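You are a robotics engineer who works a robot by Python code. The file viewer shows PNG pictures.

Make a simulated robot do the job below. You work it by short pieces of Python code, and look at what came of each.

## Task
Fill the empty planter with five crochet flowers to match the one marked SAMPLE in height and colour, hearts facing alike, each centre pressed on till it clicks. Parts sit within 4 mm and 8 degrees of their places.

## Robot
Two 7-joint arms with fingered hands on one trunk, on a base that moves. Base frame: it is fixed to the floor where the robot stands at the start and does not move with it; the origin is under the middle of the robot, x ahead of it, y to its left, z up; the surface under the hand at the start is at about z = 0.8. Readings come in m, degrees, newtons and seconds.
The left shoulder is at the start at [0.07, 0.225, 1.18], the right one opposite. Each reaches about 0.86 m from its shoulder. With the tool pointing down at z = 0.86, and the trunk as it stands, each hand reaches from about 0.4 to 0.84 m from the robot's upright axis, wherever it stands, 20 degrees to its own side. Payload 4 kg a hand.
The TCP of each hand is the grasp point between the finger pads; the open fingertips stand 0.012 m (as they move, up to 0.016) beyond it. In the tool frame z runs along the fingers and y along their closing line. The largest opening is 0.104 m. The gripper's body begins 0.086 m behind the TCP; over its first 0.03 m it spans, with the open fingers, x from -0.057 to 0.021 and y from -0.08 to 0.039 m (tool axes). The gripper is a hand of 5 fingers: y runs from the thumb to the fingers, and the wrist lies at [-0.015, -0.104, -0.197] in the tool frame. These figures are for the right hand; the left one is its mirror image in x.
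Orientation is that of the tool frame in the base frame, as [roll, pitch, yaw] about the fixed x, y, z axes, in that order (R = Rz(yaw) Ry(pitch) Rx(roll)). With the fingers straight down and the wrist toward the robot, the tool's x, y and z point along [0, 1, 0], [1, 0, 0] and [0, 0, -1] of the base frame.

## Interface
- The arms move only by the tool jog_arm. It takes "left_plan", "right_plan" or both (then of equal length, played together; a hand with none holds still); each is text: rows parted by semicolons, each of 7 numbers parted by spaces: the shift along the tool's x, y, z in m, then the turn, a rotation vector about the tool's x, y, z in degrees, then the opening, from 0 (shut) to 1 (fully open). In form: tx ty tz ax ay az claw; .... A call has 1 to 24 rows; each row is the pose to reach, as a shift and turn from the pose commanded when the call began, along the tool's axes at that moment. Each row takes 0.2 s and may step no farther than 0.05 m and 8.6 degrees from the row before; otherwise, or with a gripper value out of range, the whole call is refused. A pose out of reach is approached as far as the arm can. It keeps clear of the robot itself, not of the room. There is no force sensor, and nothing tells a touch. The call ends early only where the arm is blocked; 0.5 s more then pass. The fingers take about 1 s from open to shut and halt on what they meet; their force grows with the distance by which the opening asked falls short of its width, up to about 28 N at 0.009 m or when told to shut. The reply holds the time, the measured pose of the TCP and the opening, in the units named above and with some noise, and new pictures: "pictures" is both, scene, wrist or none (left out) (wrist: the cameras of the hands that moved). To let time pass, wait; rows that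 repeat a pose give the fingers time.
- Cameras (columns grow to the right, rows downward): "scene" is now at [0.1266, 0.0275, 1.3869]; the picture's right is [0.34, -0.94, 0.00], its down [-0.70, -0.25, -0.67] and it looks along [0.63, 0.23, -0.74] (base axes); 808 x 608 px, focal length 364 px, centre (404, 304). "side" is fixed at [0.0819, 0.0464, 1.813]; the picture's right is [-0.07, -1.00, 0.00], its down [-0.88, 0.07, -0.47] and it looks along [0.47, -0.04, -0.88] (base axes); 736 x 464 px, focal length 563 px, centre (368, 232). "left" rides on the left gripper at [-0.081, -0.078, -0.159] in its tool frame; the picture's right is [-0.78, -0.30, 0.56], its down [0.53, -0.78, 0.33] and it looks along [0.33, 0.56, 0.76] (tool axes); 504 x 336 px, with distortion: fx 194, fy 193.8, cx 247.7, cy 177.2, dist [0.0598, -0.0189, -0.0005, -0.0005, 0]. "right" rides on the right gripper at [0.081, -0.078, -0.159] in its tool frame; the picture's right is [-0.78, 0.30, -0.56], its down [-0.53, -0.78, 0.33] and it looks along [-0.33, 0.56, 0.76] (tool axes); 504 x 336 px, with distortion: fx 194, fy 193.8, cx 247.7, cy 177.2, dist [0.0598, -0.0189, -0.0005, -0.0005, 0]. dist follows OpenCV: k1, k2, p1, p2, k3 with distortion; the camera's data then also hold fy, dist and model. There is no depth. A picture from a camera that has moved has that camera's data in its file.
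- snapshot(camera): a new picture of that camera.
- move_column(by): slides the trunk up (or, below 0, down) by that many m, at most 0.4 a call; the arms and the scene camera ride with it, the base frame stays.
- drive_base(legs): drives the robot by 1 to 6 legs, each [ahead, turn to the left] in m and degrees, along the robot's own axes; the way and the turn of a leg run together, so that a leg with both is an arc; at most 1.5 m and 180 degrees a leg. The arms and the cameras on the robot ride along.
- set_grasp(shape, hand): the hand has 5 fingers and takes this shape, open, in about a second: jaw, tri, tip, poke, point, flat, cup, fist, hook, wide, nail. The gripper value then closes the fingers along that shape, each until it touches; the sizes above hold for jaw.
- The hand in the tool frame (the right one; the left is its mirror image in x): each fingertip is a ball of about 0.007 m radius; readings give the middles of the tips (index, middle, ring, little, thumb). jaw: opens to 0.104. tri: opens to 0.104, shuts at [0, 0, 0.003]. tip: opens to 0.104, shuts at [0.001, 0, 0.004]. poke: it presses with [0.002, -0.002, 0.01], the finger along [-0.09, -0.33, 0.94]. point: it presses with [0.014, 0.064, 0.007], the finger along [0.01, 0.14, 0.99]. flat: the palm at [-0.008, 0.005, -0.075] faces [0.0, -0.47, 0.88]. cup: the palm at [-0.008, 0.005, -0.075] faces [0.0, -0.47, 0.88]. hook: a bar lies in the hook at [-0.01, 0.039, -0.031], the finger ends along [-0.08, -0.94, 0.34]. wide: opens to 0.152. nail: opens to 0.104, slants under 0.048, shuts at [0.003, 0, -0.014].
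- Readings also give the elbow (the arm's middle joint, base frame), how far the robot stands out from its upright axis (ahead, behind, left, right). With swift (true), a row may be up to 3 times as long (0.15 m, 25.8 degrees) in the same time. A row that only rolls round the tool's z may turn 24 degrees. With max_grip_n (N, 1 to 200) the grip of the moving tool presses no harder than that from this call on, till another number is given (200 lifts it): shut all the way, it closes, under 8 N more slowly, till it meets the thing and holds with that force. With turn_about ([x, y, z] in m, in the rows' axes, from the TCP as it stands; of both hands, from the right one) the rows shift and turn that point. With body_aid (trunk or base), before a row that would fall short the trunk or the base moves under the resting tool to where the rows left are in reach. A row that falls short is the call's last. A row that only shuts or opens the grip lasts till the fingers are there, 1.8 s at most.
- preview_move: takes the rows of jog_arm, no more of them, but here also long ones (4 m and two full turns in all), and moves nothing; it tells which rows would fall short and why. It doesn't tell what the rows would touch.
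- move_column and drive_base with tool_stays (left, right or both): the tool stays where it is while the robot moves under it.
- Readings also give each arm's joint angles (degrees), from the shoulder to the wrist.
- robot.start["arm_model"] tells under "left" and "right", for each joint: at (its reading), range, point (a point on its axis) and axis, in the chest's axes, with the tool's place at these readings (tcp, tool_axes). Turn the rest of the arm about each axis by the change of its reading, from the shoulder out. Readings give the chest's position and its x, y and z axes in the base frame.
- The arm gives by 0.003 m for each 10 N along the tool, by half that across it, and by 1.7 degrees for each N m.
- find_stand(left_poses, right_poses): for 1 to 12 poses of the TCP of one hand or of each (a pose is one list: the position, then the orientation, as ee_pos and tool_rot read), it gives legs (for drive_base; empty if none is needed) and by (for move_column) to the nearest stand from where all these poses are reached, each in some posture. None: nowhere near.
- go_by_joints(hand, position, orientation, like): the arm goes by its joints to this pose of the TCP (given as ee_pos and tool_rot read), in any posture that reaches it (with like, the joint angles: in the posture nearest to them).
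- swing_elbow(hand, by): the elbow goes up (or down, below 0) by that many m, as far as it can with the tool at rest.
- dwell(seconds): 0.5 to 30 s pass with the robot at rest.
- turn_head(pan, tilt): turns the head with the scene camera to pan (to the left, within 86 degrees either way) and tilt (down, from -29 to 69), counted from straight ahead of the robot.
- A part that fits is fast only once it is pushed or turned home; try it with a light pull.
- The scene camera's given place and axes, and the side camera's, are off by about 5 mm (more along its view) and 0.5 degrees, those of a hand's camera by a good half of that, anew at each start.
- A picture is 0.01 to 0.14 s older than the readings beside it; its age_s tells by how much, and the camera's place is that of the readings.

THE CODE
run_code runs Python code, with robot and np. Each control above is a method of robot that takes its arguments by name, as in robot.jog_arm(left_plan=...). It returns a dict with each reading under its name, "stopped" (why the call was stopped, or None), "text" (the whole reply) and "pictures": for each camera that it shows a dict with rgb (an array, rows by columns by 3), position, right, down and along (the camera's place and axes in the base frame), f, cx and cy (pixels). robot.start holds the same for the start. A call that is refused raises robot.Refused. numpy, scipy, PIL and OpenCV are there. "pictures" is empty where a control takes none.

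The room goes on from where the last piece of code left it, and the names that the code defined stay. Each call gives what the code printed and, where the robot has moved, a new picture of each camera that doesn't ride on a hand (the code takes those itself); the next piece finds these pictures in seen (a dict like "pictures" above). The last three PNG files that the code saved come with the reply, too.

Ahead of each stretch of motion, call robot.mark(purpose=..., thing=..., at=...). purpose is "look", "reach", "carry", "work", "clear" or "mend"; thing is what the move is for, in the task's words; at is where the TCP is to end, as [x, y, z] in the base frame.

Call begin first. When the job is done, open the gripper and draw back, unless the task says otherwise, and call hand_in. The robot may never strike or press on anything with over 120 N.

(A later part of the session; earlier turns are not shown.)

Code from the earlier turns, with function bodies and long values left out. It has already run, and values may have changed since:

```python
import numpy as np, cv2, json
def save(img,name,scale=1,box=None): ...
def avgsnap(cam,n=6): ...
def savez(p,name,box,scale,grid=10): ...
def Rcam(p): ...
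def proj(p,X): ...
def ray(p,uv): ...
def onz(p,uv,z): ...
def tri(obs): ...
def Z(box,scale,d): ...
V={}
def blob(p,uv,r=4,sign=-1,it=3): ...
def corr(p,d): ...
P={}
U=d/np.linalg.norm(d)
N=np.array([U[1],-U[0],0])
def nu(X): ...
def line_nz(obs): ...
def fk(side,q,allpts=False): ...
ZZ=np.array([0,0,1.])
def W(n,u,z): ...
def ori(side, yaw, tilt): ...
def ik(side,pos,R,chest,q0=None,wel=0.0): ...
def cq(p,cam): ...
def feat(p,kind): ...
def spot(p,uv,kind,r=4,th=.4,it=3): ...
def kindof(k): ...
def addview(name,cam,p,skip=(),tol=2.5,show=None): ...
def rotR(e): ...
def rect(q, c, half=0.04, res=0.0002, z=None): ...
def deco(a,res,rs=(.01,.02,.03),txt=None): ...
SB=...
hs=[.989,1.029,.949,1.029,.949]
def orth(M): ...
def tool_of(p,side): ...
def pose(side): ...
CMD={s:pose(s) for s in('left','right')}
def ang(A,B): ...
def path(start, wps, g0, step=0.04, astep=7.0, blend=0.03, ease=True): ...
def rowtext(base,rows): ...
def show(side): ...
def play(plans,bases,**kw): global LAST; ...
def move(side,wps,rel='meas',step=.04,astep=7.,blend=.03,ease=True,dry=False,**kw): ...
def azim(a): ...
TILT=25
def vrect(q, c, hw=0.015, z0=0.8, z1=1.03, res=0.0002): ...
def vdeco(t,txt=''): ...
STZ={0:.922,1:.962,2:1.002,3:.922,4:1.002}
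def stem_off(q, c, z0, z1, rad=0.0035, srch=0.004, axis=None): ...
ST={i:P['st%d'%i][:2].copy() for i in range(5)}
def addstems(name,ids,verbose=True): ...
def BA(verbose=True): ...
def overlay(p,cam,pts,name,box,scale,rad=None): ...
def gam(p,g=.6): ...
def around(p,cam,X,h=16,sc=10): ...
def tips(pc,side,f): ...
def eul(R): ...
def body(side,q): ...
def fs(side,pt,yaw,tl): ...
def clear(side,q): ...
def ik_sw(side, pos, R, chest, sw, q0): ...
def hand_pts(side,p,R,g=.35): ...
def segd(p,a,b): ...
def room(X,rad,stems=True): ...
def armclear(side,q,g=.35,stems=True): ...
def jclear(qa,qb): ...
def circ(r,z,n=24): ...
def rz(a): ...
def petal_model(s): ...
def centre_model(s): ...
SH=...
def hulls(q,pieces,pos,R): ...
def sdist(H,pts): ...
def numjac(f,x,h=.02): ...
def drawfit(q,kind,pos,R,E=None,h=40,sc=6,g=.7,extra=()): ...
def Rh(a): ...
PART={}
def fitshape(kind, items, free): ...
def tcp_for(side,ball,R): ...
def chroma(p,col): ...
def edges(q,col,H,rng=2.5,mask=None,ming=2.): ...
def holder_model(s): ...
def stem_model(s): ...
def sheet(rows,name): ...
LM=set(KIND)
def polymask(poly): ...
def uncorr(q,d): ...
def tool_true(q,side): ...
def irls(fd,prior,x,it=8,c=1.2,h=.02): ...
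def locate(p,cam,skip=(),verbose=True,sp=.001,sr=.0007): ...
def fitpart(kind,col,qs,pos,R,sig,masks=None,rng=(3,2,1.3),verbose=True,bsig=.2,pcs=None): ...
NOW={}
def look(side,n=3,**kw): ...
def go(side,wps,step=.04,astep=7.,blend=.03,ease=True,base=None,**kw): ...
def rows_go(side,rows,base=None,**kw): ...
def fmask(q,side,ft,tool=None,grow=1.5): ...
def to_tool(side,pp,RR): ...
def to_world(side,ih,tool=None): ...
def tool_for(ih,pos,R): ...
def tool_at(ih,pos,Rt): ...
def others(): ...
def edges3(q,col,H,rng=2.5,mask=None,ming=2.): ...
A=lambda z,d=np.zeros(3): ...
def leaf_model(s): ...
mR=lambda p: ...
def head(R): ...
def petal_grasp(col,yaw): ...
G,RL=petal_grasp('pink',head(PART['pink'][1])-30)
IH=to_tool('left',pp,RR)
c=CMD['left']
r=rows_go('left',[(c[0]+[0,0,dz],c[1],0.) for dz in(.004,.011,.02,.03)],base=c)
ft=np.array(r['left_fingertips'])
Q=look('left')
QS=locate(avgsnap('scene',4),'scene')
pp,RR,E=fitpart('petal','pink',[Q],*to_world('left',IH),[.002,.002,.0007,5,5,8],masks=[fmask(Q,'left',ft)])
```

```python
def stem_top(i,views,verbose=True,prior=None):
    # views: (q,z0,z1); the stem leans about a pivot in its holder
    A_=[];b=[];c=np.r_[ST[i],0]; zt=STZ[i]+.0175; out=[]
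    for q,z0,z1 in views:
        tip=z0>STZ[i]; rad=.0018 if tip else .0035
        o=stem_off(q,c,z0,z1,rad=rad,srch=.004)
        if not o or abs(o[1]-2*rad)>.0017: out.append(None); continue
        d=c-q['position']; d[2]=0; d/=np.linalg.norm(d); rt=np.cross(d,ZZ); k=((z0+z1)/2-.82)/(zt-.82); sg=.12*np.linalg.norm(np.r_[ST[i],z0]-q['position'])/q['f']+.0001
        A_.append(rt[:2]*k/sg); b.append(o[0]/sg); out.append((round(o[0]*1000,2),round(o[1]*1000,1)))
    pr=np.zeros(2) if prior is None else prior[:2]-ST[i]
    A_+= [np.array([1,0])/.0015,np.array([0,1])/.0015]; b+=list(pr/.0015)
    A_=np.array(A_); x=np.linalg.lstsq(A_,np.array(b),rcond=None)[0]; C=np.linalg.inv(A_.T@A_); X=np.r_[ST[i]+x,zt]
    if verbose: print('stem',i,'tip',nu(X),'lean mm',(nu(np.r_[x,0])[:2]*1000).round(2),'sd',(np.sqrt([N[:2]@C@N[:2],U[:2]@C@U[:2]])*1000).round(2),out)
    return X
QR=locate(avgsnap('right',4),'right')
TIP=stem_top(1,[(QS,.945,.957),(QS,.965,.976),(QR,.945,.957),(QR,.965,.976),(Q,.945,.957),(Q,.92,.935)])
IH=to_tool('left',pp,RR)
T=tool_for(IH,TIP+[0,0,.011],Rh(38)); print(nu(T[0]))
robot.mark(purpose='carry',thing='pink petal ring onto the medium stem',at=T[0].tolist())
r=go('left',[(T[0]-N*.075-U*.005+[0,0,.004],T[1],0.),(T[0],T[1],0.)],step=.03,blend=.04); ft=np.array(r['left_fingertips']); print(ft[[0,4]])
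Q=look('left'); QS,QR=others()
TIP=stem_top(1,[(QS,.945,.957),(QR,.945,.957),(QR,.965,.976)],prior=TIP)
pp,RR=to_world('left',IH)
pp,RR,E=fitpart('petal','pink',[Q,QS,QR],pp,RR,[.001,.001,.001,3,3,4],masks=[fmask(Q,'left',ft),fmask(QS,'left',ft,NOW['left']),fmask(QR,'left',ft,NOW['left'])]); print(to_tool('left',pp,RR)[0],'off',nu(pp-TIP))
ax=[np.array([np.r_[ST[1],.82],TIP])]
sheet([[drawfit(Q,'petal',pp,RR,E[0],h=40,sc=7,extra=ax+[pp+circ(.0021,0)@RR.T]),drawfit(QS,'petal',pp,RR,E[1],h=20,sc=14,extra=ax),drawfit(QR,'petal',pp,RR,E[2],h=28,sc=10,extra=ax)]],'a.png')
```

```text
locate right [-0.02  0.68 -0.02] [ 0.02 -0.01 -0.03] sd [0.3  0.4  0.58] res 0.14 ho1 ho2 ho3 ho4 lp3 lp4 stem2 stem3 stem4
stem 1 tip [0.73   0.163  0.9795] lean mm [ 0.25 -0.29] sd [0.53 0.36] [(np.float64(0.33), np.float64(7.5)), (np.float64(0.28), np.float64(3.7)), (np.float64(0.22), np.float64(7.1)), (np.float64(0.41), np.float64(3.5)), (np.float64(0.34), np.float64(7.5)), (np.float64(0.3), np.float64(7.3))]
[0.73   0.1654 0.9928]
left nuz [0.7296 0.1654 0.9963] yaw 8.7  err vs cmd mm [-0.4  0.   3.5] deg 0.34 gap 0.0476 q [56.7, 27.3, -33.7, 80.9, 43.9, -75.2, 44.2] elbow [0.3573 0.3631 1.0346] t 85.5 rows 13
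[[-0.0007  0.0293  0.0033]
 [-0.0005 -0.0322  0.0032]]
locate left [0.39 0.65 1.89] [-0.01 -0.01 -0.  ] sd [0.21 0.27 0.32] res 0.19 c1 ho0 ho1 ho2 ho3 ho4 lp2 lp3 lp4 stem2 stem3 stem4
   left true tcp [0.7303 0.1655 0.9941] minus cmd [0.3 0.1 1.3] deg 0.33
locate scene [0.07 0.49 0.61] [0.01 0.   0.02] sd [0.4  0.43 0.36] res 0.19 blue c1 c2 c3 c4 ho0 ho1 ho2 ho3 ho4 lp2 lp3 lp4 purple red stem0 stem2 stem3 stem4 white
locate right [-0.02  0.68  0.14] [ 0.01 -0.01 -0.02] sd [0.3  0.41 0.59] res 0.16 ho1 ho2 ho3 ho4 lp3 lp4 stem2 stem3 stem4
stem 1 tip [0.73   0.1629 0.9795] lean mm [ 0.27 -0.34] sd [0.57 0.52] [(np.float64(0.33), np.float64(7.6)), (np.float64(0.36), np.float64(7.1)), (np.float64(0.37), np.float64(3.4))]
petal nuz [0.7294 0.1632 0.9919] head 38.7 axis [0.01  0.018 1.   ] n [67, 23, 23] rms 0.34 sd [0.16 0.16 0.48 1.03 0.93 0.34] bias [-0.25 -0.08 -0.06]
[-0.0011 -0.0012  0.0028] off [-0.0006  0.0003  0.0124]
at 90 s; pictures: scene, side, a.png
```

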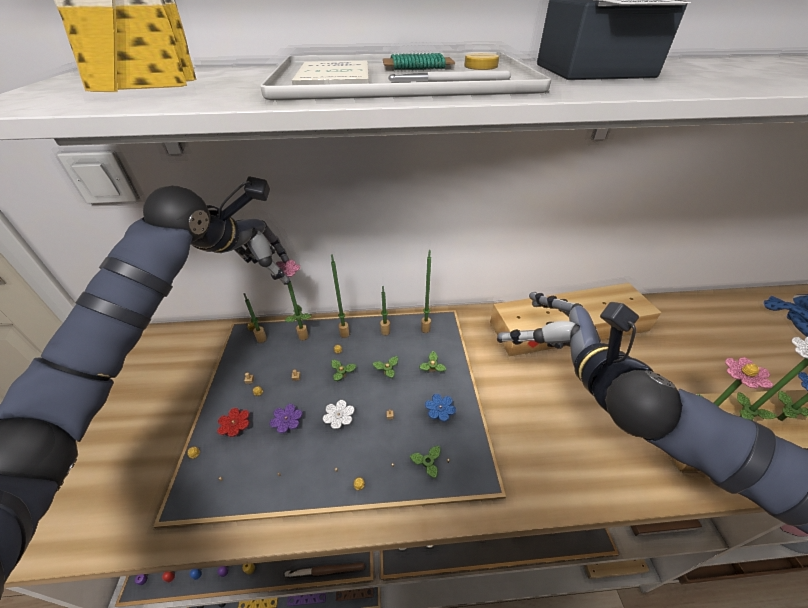

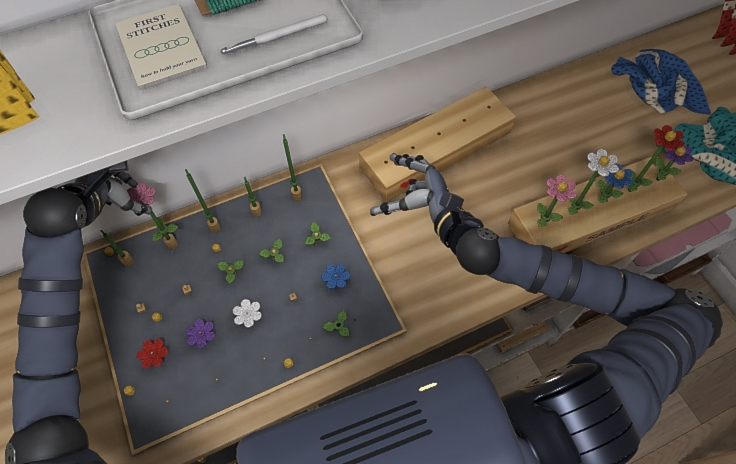

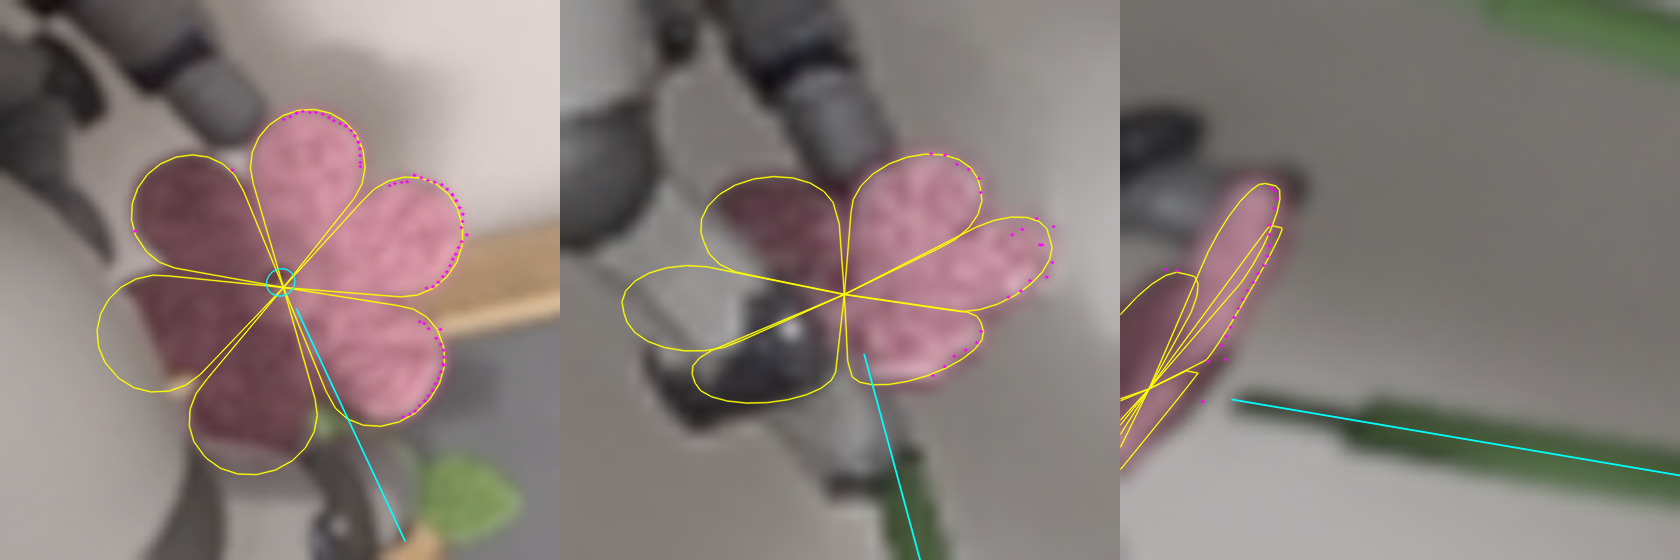

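```python
u0=proj(Q,to_world('left',IH)[0]); u,m=spot(Q,u0,'dark',4); print('old model origin',u0,'new',proj(Q,pp),'hole',u,m)
print('earlier picture hole approx', np.array([280,285])/7-.5+(proj(Q,to_world('left',IH)[0]).round()-40))
for kw in(dict(),):
    p2,R2_,E=fitpart('petal','pink',[Q],*to_world('left',IH),[.001,.001,.0003,2,2,4],masks=[lambda p:fmask(Q,'left',ft,grow=.5)(p)]); print(to_tool('left',p2,R2_)[0],nu(p2-TIP))
sheet([[drawfit(Q,None,pp,RR,h=40,sc=9),drawfit(Q,None,pp,RR,h=12,sc=30,extra=[p2+circ(.0021,0)@RR.T])]],'a.png')
```

```text
old model origin [249.6752 211.0926] new [249.6063 211.8345] hole [245.6243 211.7017] 23.999999999999993
earlier picture hole approx [249.5    211.2143]
petal nuz [0.7297 0.1633 0.9917] head 39.2 axis [0.028 0.    1.   ] n [75] rms 0.31 sd [0.21 0.16 0.29 1.35 1.   0.37] bias [-0.12]
[-0.001  -0.0009  0.003 ] [-0.0003  0.0004  0.0122]
at 90 s; pictures: a.png
```

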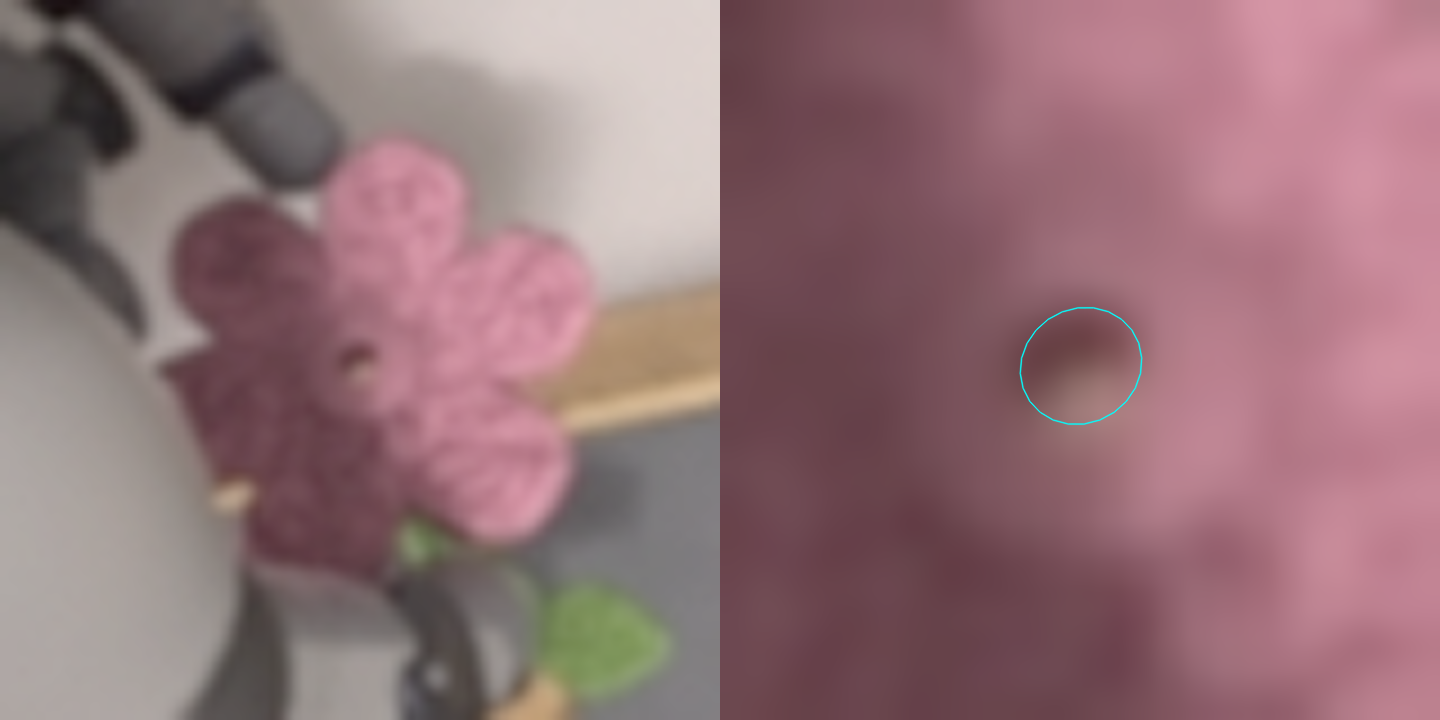

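```python
IH=to_tool('left',p2,RR); Rt=NOW['left'][1]
B=lambda z:tool_at(IH,np.r_[TIP[:2],z],Rt)
robot.mark(purpose='carry',thing='pink petal ring onto the medium stem',at=B(.976)[0].tolist())
r=rows_go('left',[(*B(z),0.) for z in(.989,.986,.983,.980,.976)]); ft=np.array(r['left_fingertips']); print(ft[[0,4]])
Q=look('left'); QS,QR=others()
T2=stem_top(1,[(QS,.935,.947),(QR,.945,.957)],prior=TIP)
pp,RR=to_world('left',IH)
pp,RR,E=fitpart('petal','pink',[Q,QS,QR],pp,RR,[.001,.001,.001,3,3,4],masks=[fmask(Q,'left',ft),fmask(QS,'left',ft,NOW['left']),fmask(QR,'left',ft,NOW['left'])]); print(to_tool('left',pp,RR)[0],'off',nu(pp-TIP))
sheet([[drawfit(Q,None,pp,RR,h=40,sc=7),drawfit(QS,None,pp,RR,h=20,sc=14),drawfit(QR,None,pp,RR,h=28,sc=10)]],'a.png')
```

```text
left nuz [0.7301 0.165  0.9779] yaw 8.8  err vs cmd mm [-0.5 -0.1 -0.4] deg 0.04 gap 0.0476 q [55.5, 27.8, -35.1, 80.6, 43.8, -72.8, 44.6] elbow [0.3549 0.3626 1.0291] t 91.3 rows 5
[[-0.0007  0.0293  0.0033]
 [-0.0005 -0.0322  0.0032]]
locate left [ 0.3  -0.29  0.41] [-0.01  0.   -0.  ] sd [0.19 0.26 0.3 ] res 0.21 c1 ho0 ho1 ho2 ho3 ho4 lp2 lp3 lp4 stem2 stem3 stem4
   left true tcp [0.7305 0.1647 0.9777] minus cmd [-0.1 -0.4 -0.6] deg 0.05
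locate scene [0.02 0.52 0.62] [0.01 0.   0.02] sd [0.4  0.43 0.36] res 0.20 blue c1 c2 c3 c4 ho0 ho1 ho2 ho3 ho4 lp2 lp3 lp4 purple red stem0 stem2 stem3 stem4 white
locate right [-0.01  0.68  0.2 ] [-0.   -0.   -0.02] sd [0.3  0.41 0.59] res 0.15 ho1 ho2 ho3 ho4 lp3 lp4 stem2 stem3 stem4
stem 1 tip [0.7301 0.1624 0.9795] lean mm [ 0.35 -0.84] sd [0.75 0.56] [(np.float64(0.73), np.float64(7.3)), (np.float64(0.61), np.float64(7.0))]
petal nuz [0.7297 0.1625 0.9759] head 38.6 axis [-0.027  0.011  1.   ] n [72, 25, 53] rms 0.41 sd [0.13 0.13 0.15 0.55 0.55 0.31] bias [-0.28 -0.2   0.13]
[-0.0011 -0.0011  0.0025] off [-0.0003 -0.0004 -0.0036]
at 96 s; pictures: scene, side, a.png
```

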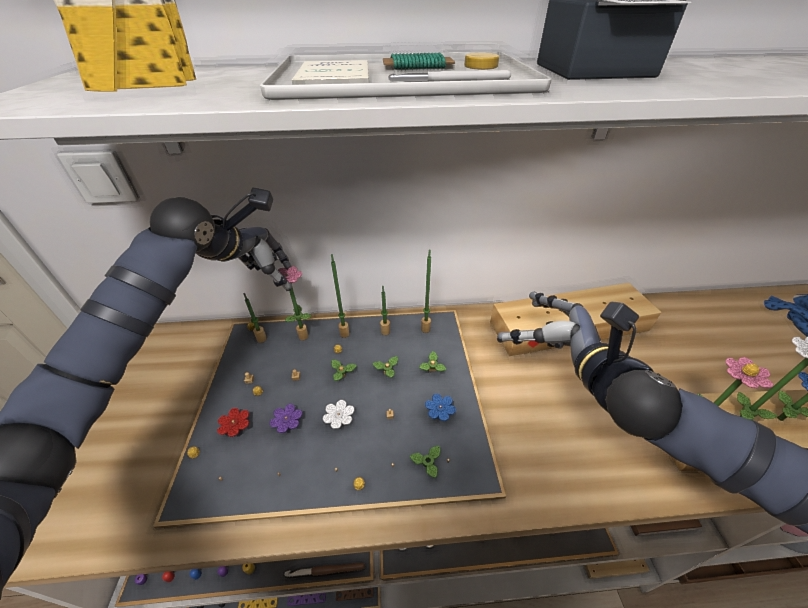

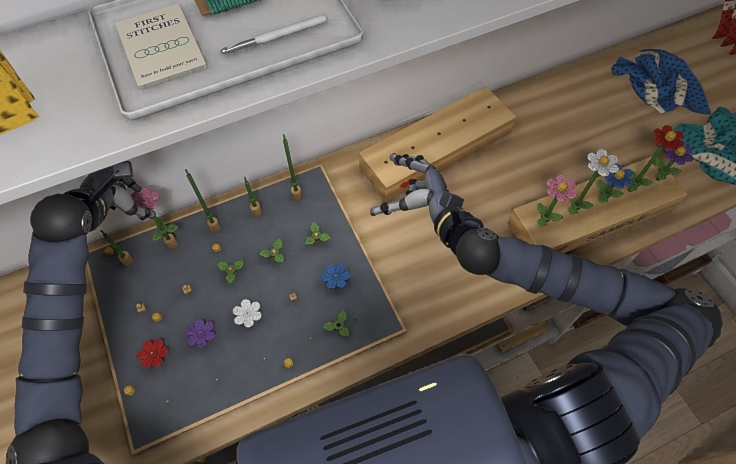

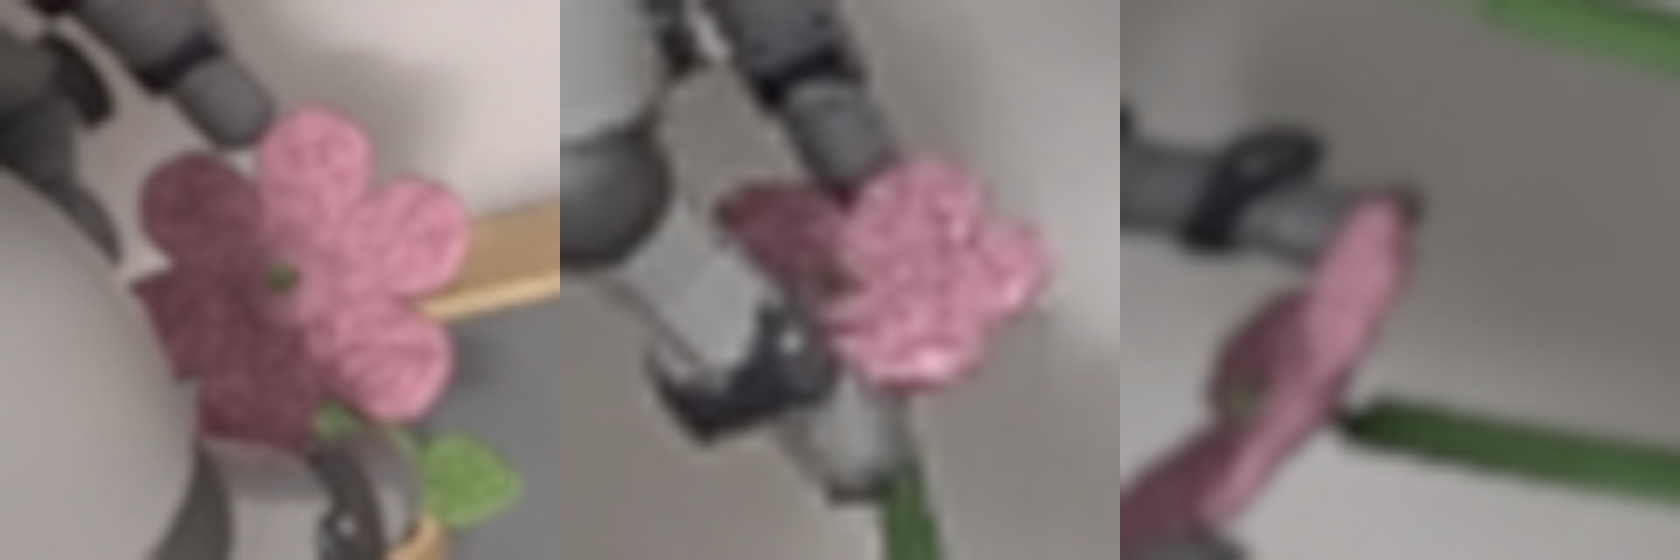

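```python
IH=to_tool('left',pp,RR); Rt=NOW['left'][1]; TIP=np.r_[(np.array(TIP[:2])+ST[1])/2,TIP[2]]
robot.mark(purpose='carry',thing='pink petal ring onto the medium stem',at=B(.9685)[0].tolist())
r=rows_go('left',[(*B(z),0.) for z in(.972,.9685)]+[(*B(.9685),.6)])
qs=[V[n]['q'] for n in('R0','R1','R2','L0','S3','S1')]
pl,Rl,E=fitpart('leaf','green',qs,np.r_[P['ll'][:2],.815],Rh(78),[.002,.002,.003,3,3,5]); PART['ll']=(pl,Rl)
Q=look('left'); QS,QR=others()
pp,RR,E=fitpart('petal','pink',[Q,QS,QR],np.r_[TIP[:2],.9675],Rh(38),[.001,.001,.002,3,3,4])
sheet([[drawfit(Q,None,pp,RR,h=40,sc=7),drawfit(QS,None,pp,RR,h=20,sc=14),drawfit(QR,'petal',pp,RR,h=28,sc=10)],[vdeco(vrect(V['R3']['q'],np.r_[ST[4],0],.02,.79,.85,.0001)),vdeco(vrect(V['R2']['q'],PART['c1'][0],.02,.79,.85,.0001)),vdeco(vrect(V['L3']['q'],PART['c1'][0],.02,.79,.85,.0001)),vdeco(vrect(V['S1']['q'],SB[0],.02,.97,1.03,.0001))]],'a.png')
```

```text
left nuz [0.7303 0.1647 0.9724] yaw 8.8  err vs cmd mm [-0.4 -0.6  2. ] deg 0.06 gap 0.0627 q [54.8, 27.8, -35.1, 80.4, 43.6, -72.0, 44.4] elbow [0.354  0.3646 1.0279] t 97.7 rows 3
leaf nuz [ 0.4313 -0.0744  0.8163] head 74.7 axis [-0.003 -0.007  1.   ] n [122, 103, 160, 92, 100, 100] rms 0.20 sd [0.04 0.04 0.13 0.47 0.5  0.11] bias [-0.31 -0.27 -0.35 -0.31 -0.27 -0.3 ]
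locate left [-0.57  0.3   1.33] [-0.   -0.01 -0.01] sd [0.2  0.27 0.33] res 0.19 c1 ho2 ho3 ho4 lp2 lp3 lp4 stem2 stem3 stem4
   left true tcp [0.7308 0.1655 0.9713] minus cmd [0.2 0.2 0.9] deg 0.06
locate scene [-0.   0.5  0.6] [0.01 0.   0.02] sd [0.4  0.43 0.36] res 0.20 blue c1 c2 c3 c4 ho0 ho1 ho2 ho3 ho4 lp2 lp3 lp4 purple red stem0 stem2 stem3 stem4 white
locate right [0.02 0.73 0.18] [ 0.01 -0.   -0.02] sd [0.3  0.41 0.59] res 0.14 ho1 ho2 ho3 ho4 lp3 lp4 stem2 stem3 stem4
petal nuz [0.7294 0.1631 0.9711] head 39.4 axis [-0.012  0.01   1.   ] n [111, 44, 57] rms 0.37 sd [0.1  0.1  0.16 0.47 0.5  0.24] bias [-0.42 -0.28  0.  ]
at 104 s; pictures: scene, side, a.png
```

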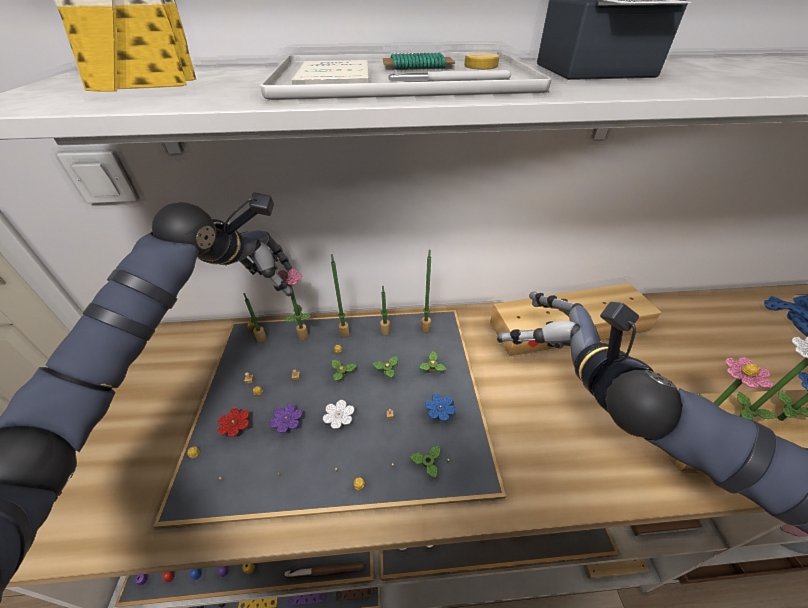

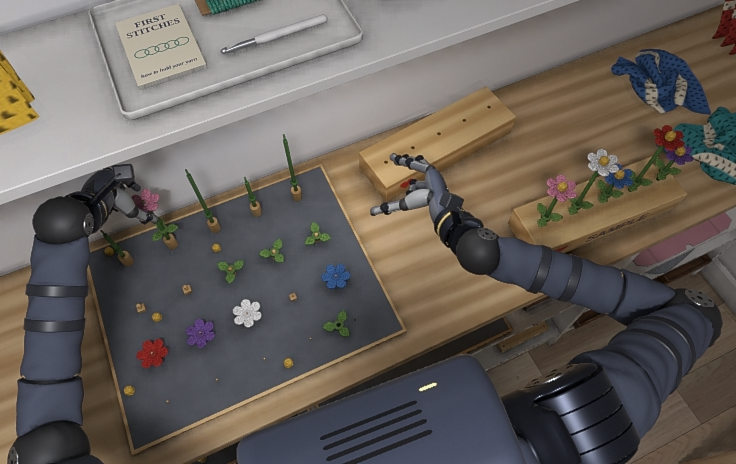

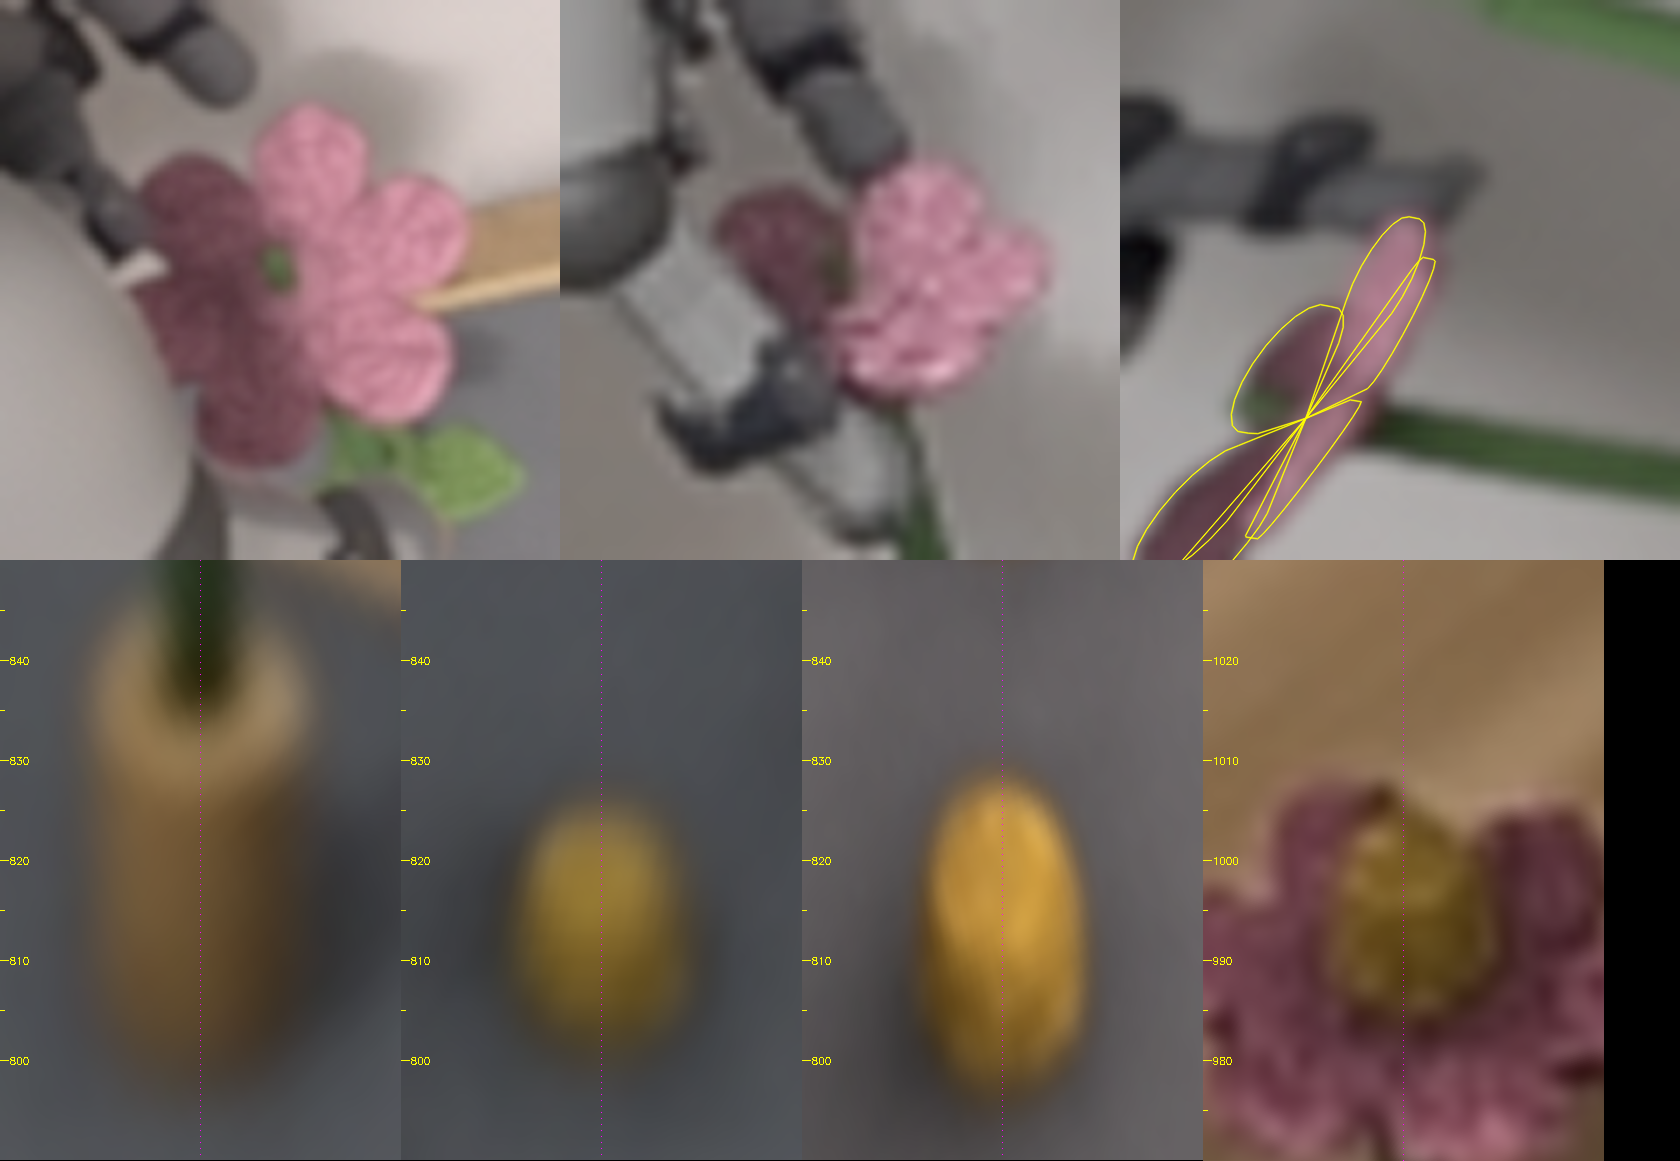

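```python
PET={1:(pp,RR)}
SAMP={}
for i,col in enumerate(['pink','white','blue','red','purple']):
    qs=[V[n]['q'] for n in (['S1','D3']+(['S3','S5'] if i==0 else []))]
    b=SB[i]; a,_,_=fitpart('petal',col,qs,np.r_[b[:2],hs[i]],Rh(28),[.002,.002,.003,.3,.3,5],verbose=False)
    c_,_,_=fitpart('centre','yellow',qs,a+[0,0,0],Rh(0),[.0003,.0003,.003,.1,.1,.1],verbose=False)
    l_,Rl_,_=fitpart('leaf','green',qs,np.r_[a[:2],.892],Rh(-2),[.0005,.0005,.003,.3,.3,5],verbose=False)
    SAMP[i]=(a,c_,l_); print(col,nu(a),'centre base',c_[2].round(4),'leaf',l_[2].round(4),round(head(Rl_),1))
def centre_grasp(k,yaw):
    R=ori('left',yaw,TILT); b=PART[k][0].copy(); b[2]=.8168; return tcp_for('left',b,R),R
G,RL=centre_grasp('c1',60); c=NOW['left']
robot.mark(purpose='reach',thing='centre for the pink flower',at=G.tolist())
r=go('left',[(c[0]+[0,0,.028],c[1],.6),(c[0]-N*.085+[0,0,.022],ori('left',25,TILT),.45),(G-N*.02+[0,0,.07],ori('left',55,TILT),.32),(G+[0,0,.025],RL,.3),(G+[0,0,.008],RL,.3)],step=.03,blend=.02); ft=np.array(r['left_fingertips']); print(ft[[0,4]])
Q=look('left'); tp,tR=NOW['left']
pc,_,E=fitpart('centre','yellow',[Q],*PART['c1'],[.002,.002,.0002,.1,.1,.1],masks=[fmask(Q,'left',ft,grow=.5)]); print(nu(pc-PART['c1'][0]))
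a=overlay(gam(Q),None,[tp+tR@(ft[0]+[-.001,0,-.001]),tp+tR@(ft[4]+[-.001,0,-.001])],None,(210,170,300,260),7,[.007,.007])
sheet([[a,drawfit(Q,'centre',pc,Rh(0),E[0],h=20,sc=14)]],'a.png')
```

```text
pink [ 0.4375 -0.5103  0.9899] centre base 0.9916 leaf 0.8944 -2.0
white [ 0.4345 -0.5779  1.0303] centre base 1.0321 leaf 0.8946 -1.7
blue [ 0.4328 -0.6471  0.9485] centre base 0.9505 leaf 0.8936 -2.5
red [ 0.4306 -0.7152  1.0283] centre base 1.0307 leaf 0.8931 -2.1
purple [ 0.4281 -0.7833  0.9483] centre base 0.9504 leaf 0.8927 -2.3
left nuz [0.6805 0.087  0.8274] yaw 60.0  err vs cmd mm [-0.7  1.   0.8] deg 0.20 gap 0.028 q [41.5, 9.4, -49.0, 81.0, -5.8, -90.9, 109.9] elbow [0.3251 0.2572 0.9456] t 106.7 rows 12
[[ 0.0002  0.0218  0.0045]
 [-0.0003 -0.0238  0.0024]]
locate left [1.28 1.82 0.33] [-0.01  0.13 -0.05] sd [0.08 0.16 0.21] res 0.18 ho0 ho1 ho2 ho3 lp2 lp3 stem0 stem2 stem3
   left true tcp [0.6804 0.0848 0.8258] minus cmd [-0.8 -1.2 -0.8] deg 0.10
centre nuz [0.6829 0.085  0.8093] head -0.7 axis [0. 0. 1.] n [50] rms 0.19 sd [0.11 0.15 0.2  0.1  0.1  0.1 ] bias [0.35]
[ 0. -0.  0.]
at 107 s; pictures: scene, side, a.png
```

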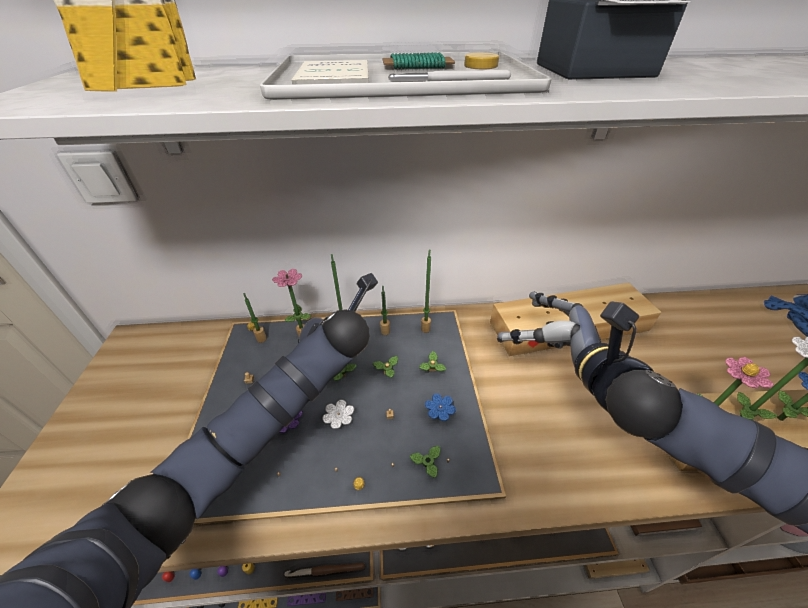

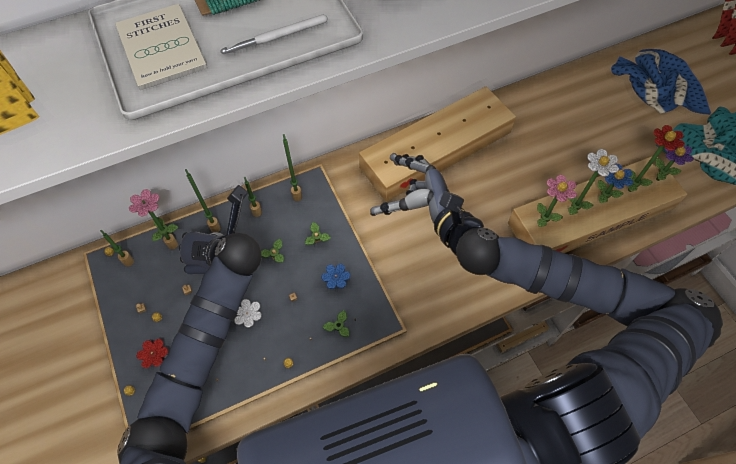

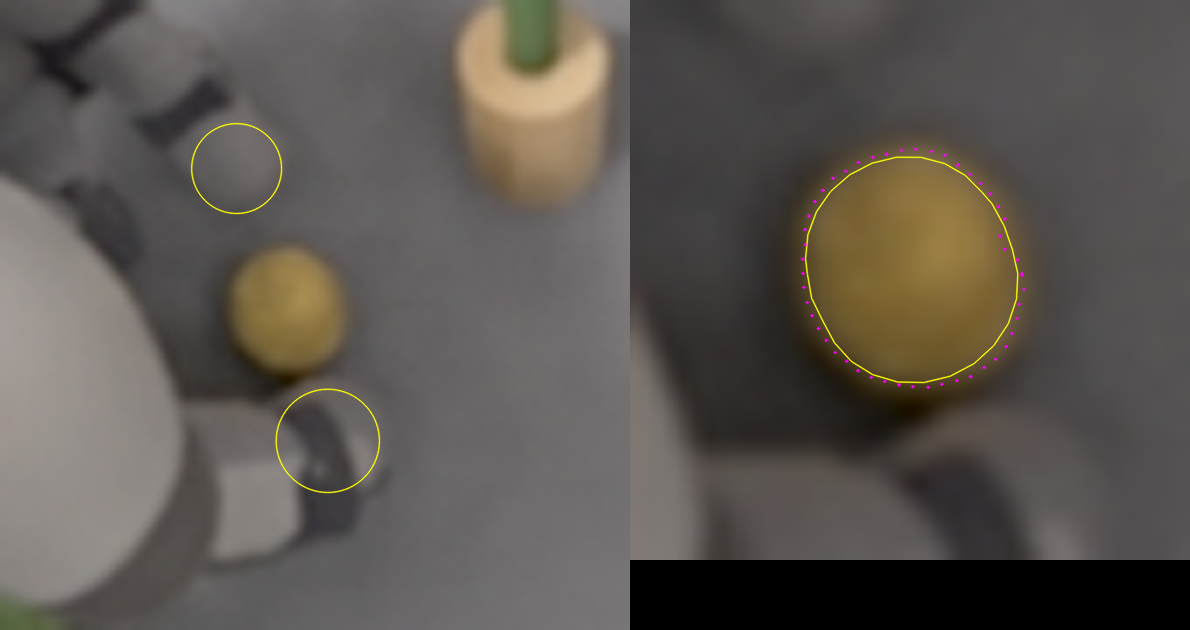

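```python
SH['centre']=np.array([8.1,12.6,7.5,2.2]); LM.discard('c1')
robot.mark(purpose='reach',thing='centre for the pink flower',at=G.tolist())
r=rows_go('left',[(G+[0,0,.003],RL,.3),(G,RL,.27),(G,RL,0.)],max_grip_n=7); ft=np.array(r['left_fingertips']); print(ft[[0,4]])
Q=look('left')
pp,RR,E=fitpart('centre','yellow',[Q],pc,Rh(0),[.002,.002,.0003,1,1,.1],masks=[fmask(Q,'left',ft,grow=.5)]); IH=to_tool('left',pp,RR); print(IH[0])
sheet([[drawfit(Q,None,pp,RR,h=24,sc=14),drawfit(Q,'centre',pp,RR,E[0],h=24,sc=14)]],'a.png')
```

```text
left nuz [0.6817 0.0883 0.822 ] yaw 60.0  err vs cmd mm [0.4 2.3 3.4] deg 0.15 gap 0.0077 q [41.1, 9.4, -49.0, 80.2, -6.1, -89.9, 110.1] elbow [0.3248 0.259  0.9439] t 108.6 rows 3
[[-0.001   0.0114  0.0053]
 [-0.0003 -0.0162  0.0039]]
locate left [1.36 2.38 0.31] [-0.05  0.06 -0.01] sd [0.08 0.15 0.2 ] res 0.18 ho0 ho1 ho2 ho3 lp2 lp3 stem0 stem2 stem3
   left true tcp [0.6813 0.0862 0.8198] minus cmd [0.1 0.2 1.2] deg 0.07
centre nuz [0.6823 0.0838 0.8092] head 0.0 axis [ 0.003 -0.002  1.   ] n [23] rms 0.22 sd [0.18 0.39 0.3  1.   0.97 0.1 ] bias [-0.05]
[ 0.0026 -0.0015  0.0105]
at 109 s; pictures: scene, side, a.png
```

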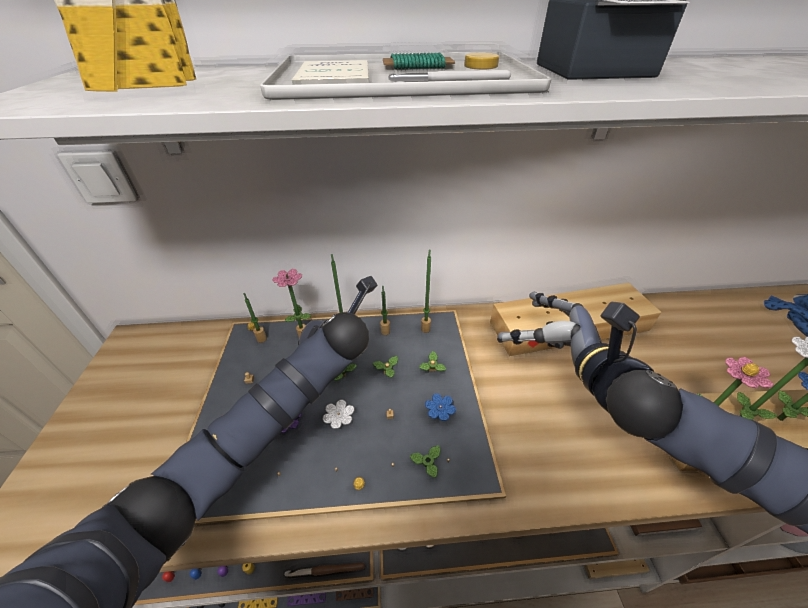

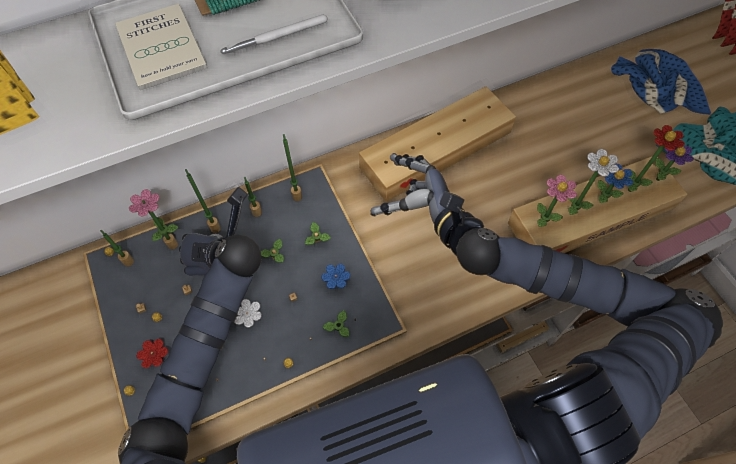

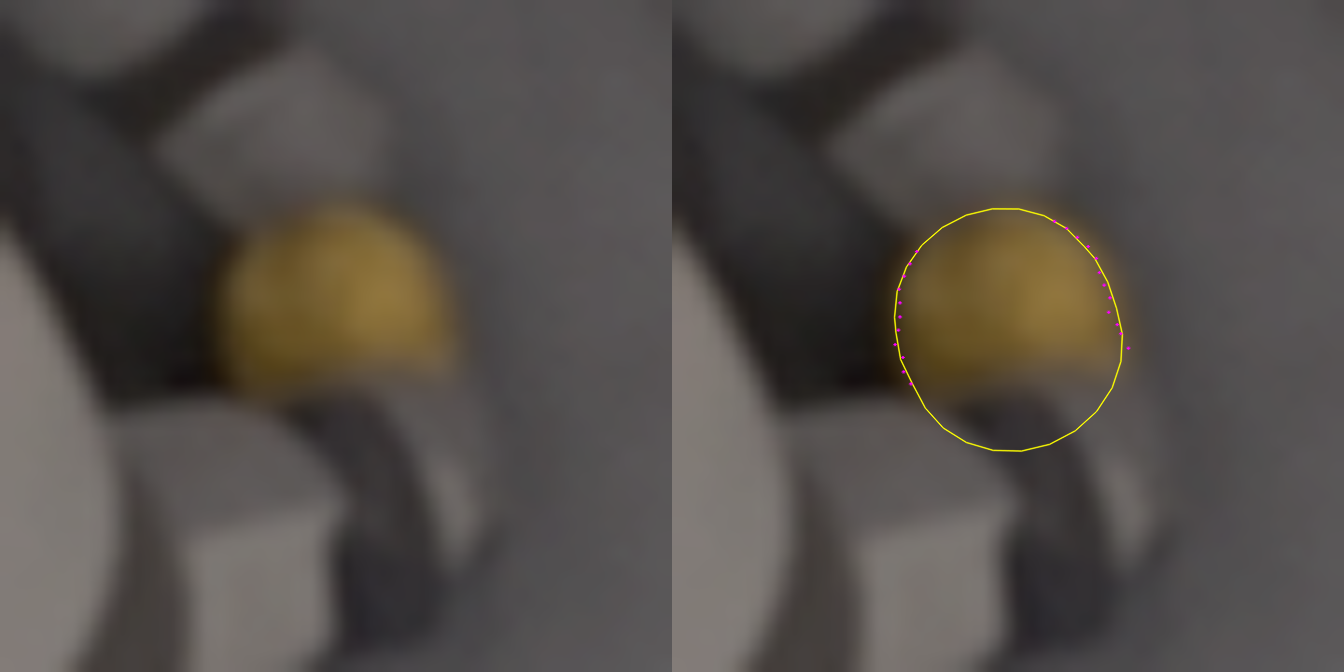

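```python
c=CMD['left']; robot.mark(purpose='carry',thing='centre for the pink flower',at=(c[0]+[0,0,.03]).tolist())
r=rows_go('left',[(c[0]+[0,0,dz],c[1],0.) for dz in(.003,.01,.02,.03)],base=c); ft=np.array(r['left_fingertips']); print(ft[[0,4]])
Q=look('left'); QR=locate(avgsnap('right',4),'right')
pp,RR,E=fitpart('centre','yellow',[Q],*to_world('left',IH),[.002,.002,.0005,2,2,.1],masks=[fmask(Q,'left',ft,grow=.5)]); print(to_tool('left',pp,RR)[0])
print(proj(QR,pp))
sheet([[drawfit(Q,None,pp,RR,h=24,sc=12),drawfit(Q,'centre',pp,RR,E[0],h=24,sc=12),drawfit(QR,'centre',pp,RR,h=24,sc=12)]],'a.png')
```

```text
left nuz [0.6819 0.0865 0.85  ] yaw 59.9  err vs cmd mm [0.7 0.6 1.3] deg 0.22 gap 0.0078 q [43.0, 9.7, -48.3, 83.1, -4.6, -93.7, 108.5] elbow [0.3334 0.2604 0.9554] t 110.4 rows 4
[[-0.0003  0.0109  0.0052]
 [-0.0002 -0.0169  0.0024]]
locate left [0.14 0.99 0.14] [-0.02  0.06 -0.06] sd [0.08 0.17 0.21] res 0.15 ho0 ho1 ho2 ho3 ho4 lp2 lp3 stem0 stem2 stem3
   left true tcp [0.6814 0.0858 0.8493] minus cmd [ 0.2 -0.2  0.6] deg 0.18
locate right [0.07 0.72 0.01] [ 0.01 -0.   -0.02] sd [0.31 0.42 0.6 ] res 0.12 ho2 ho3 ho4 lp3 lp4 stem2 stem3 stem4
centre nuz [0.6823 0.0822 0.8387] head -0.0 axis [-0.002  0.001  1.   ] n [23] rms 0.10 sd [0.21 0.41 0.49 1.97 1.82 0.1 ] bias [0.04]
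[ 0.0022 -0.0026  0.0107]
[125.6474 334.544 ]
at 112 s; pictures: scene, side, a.png
```

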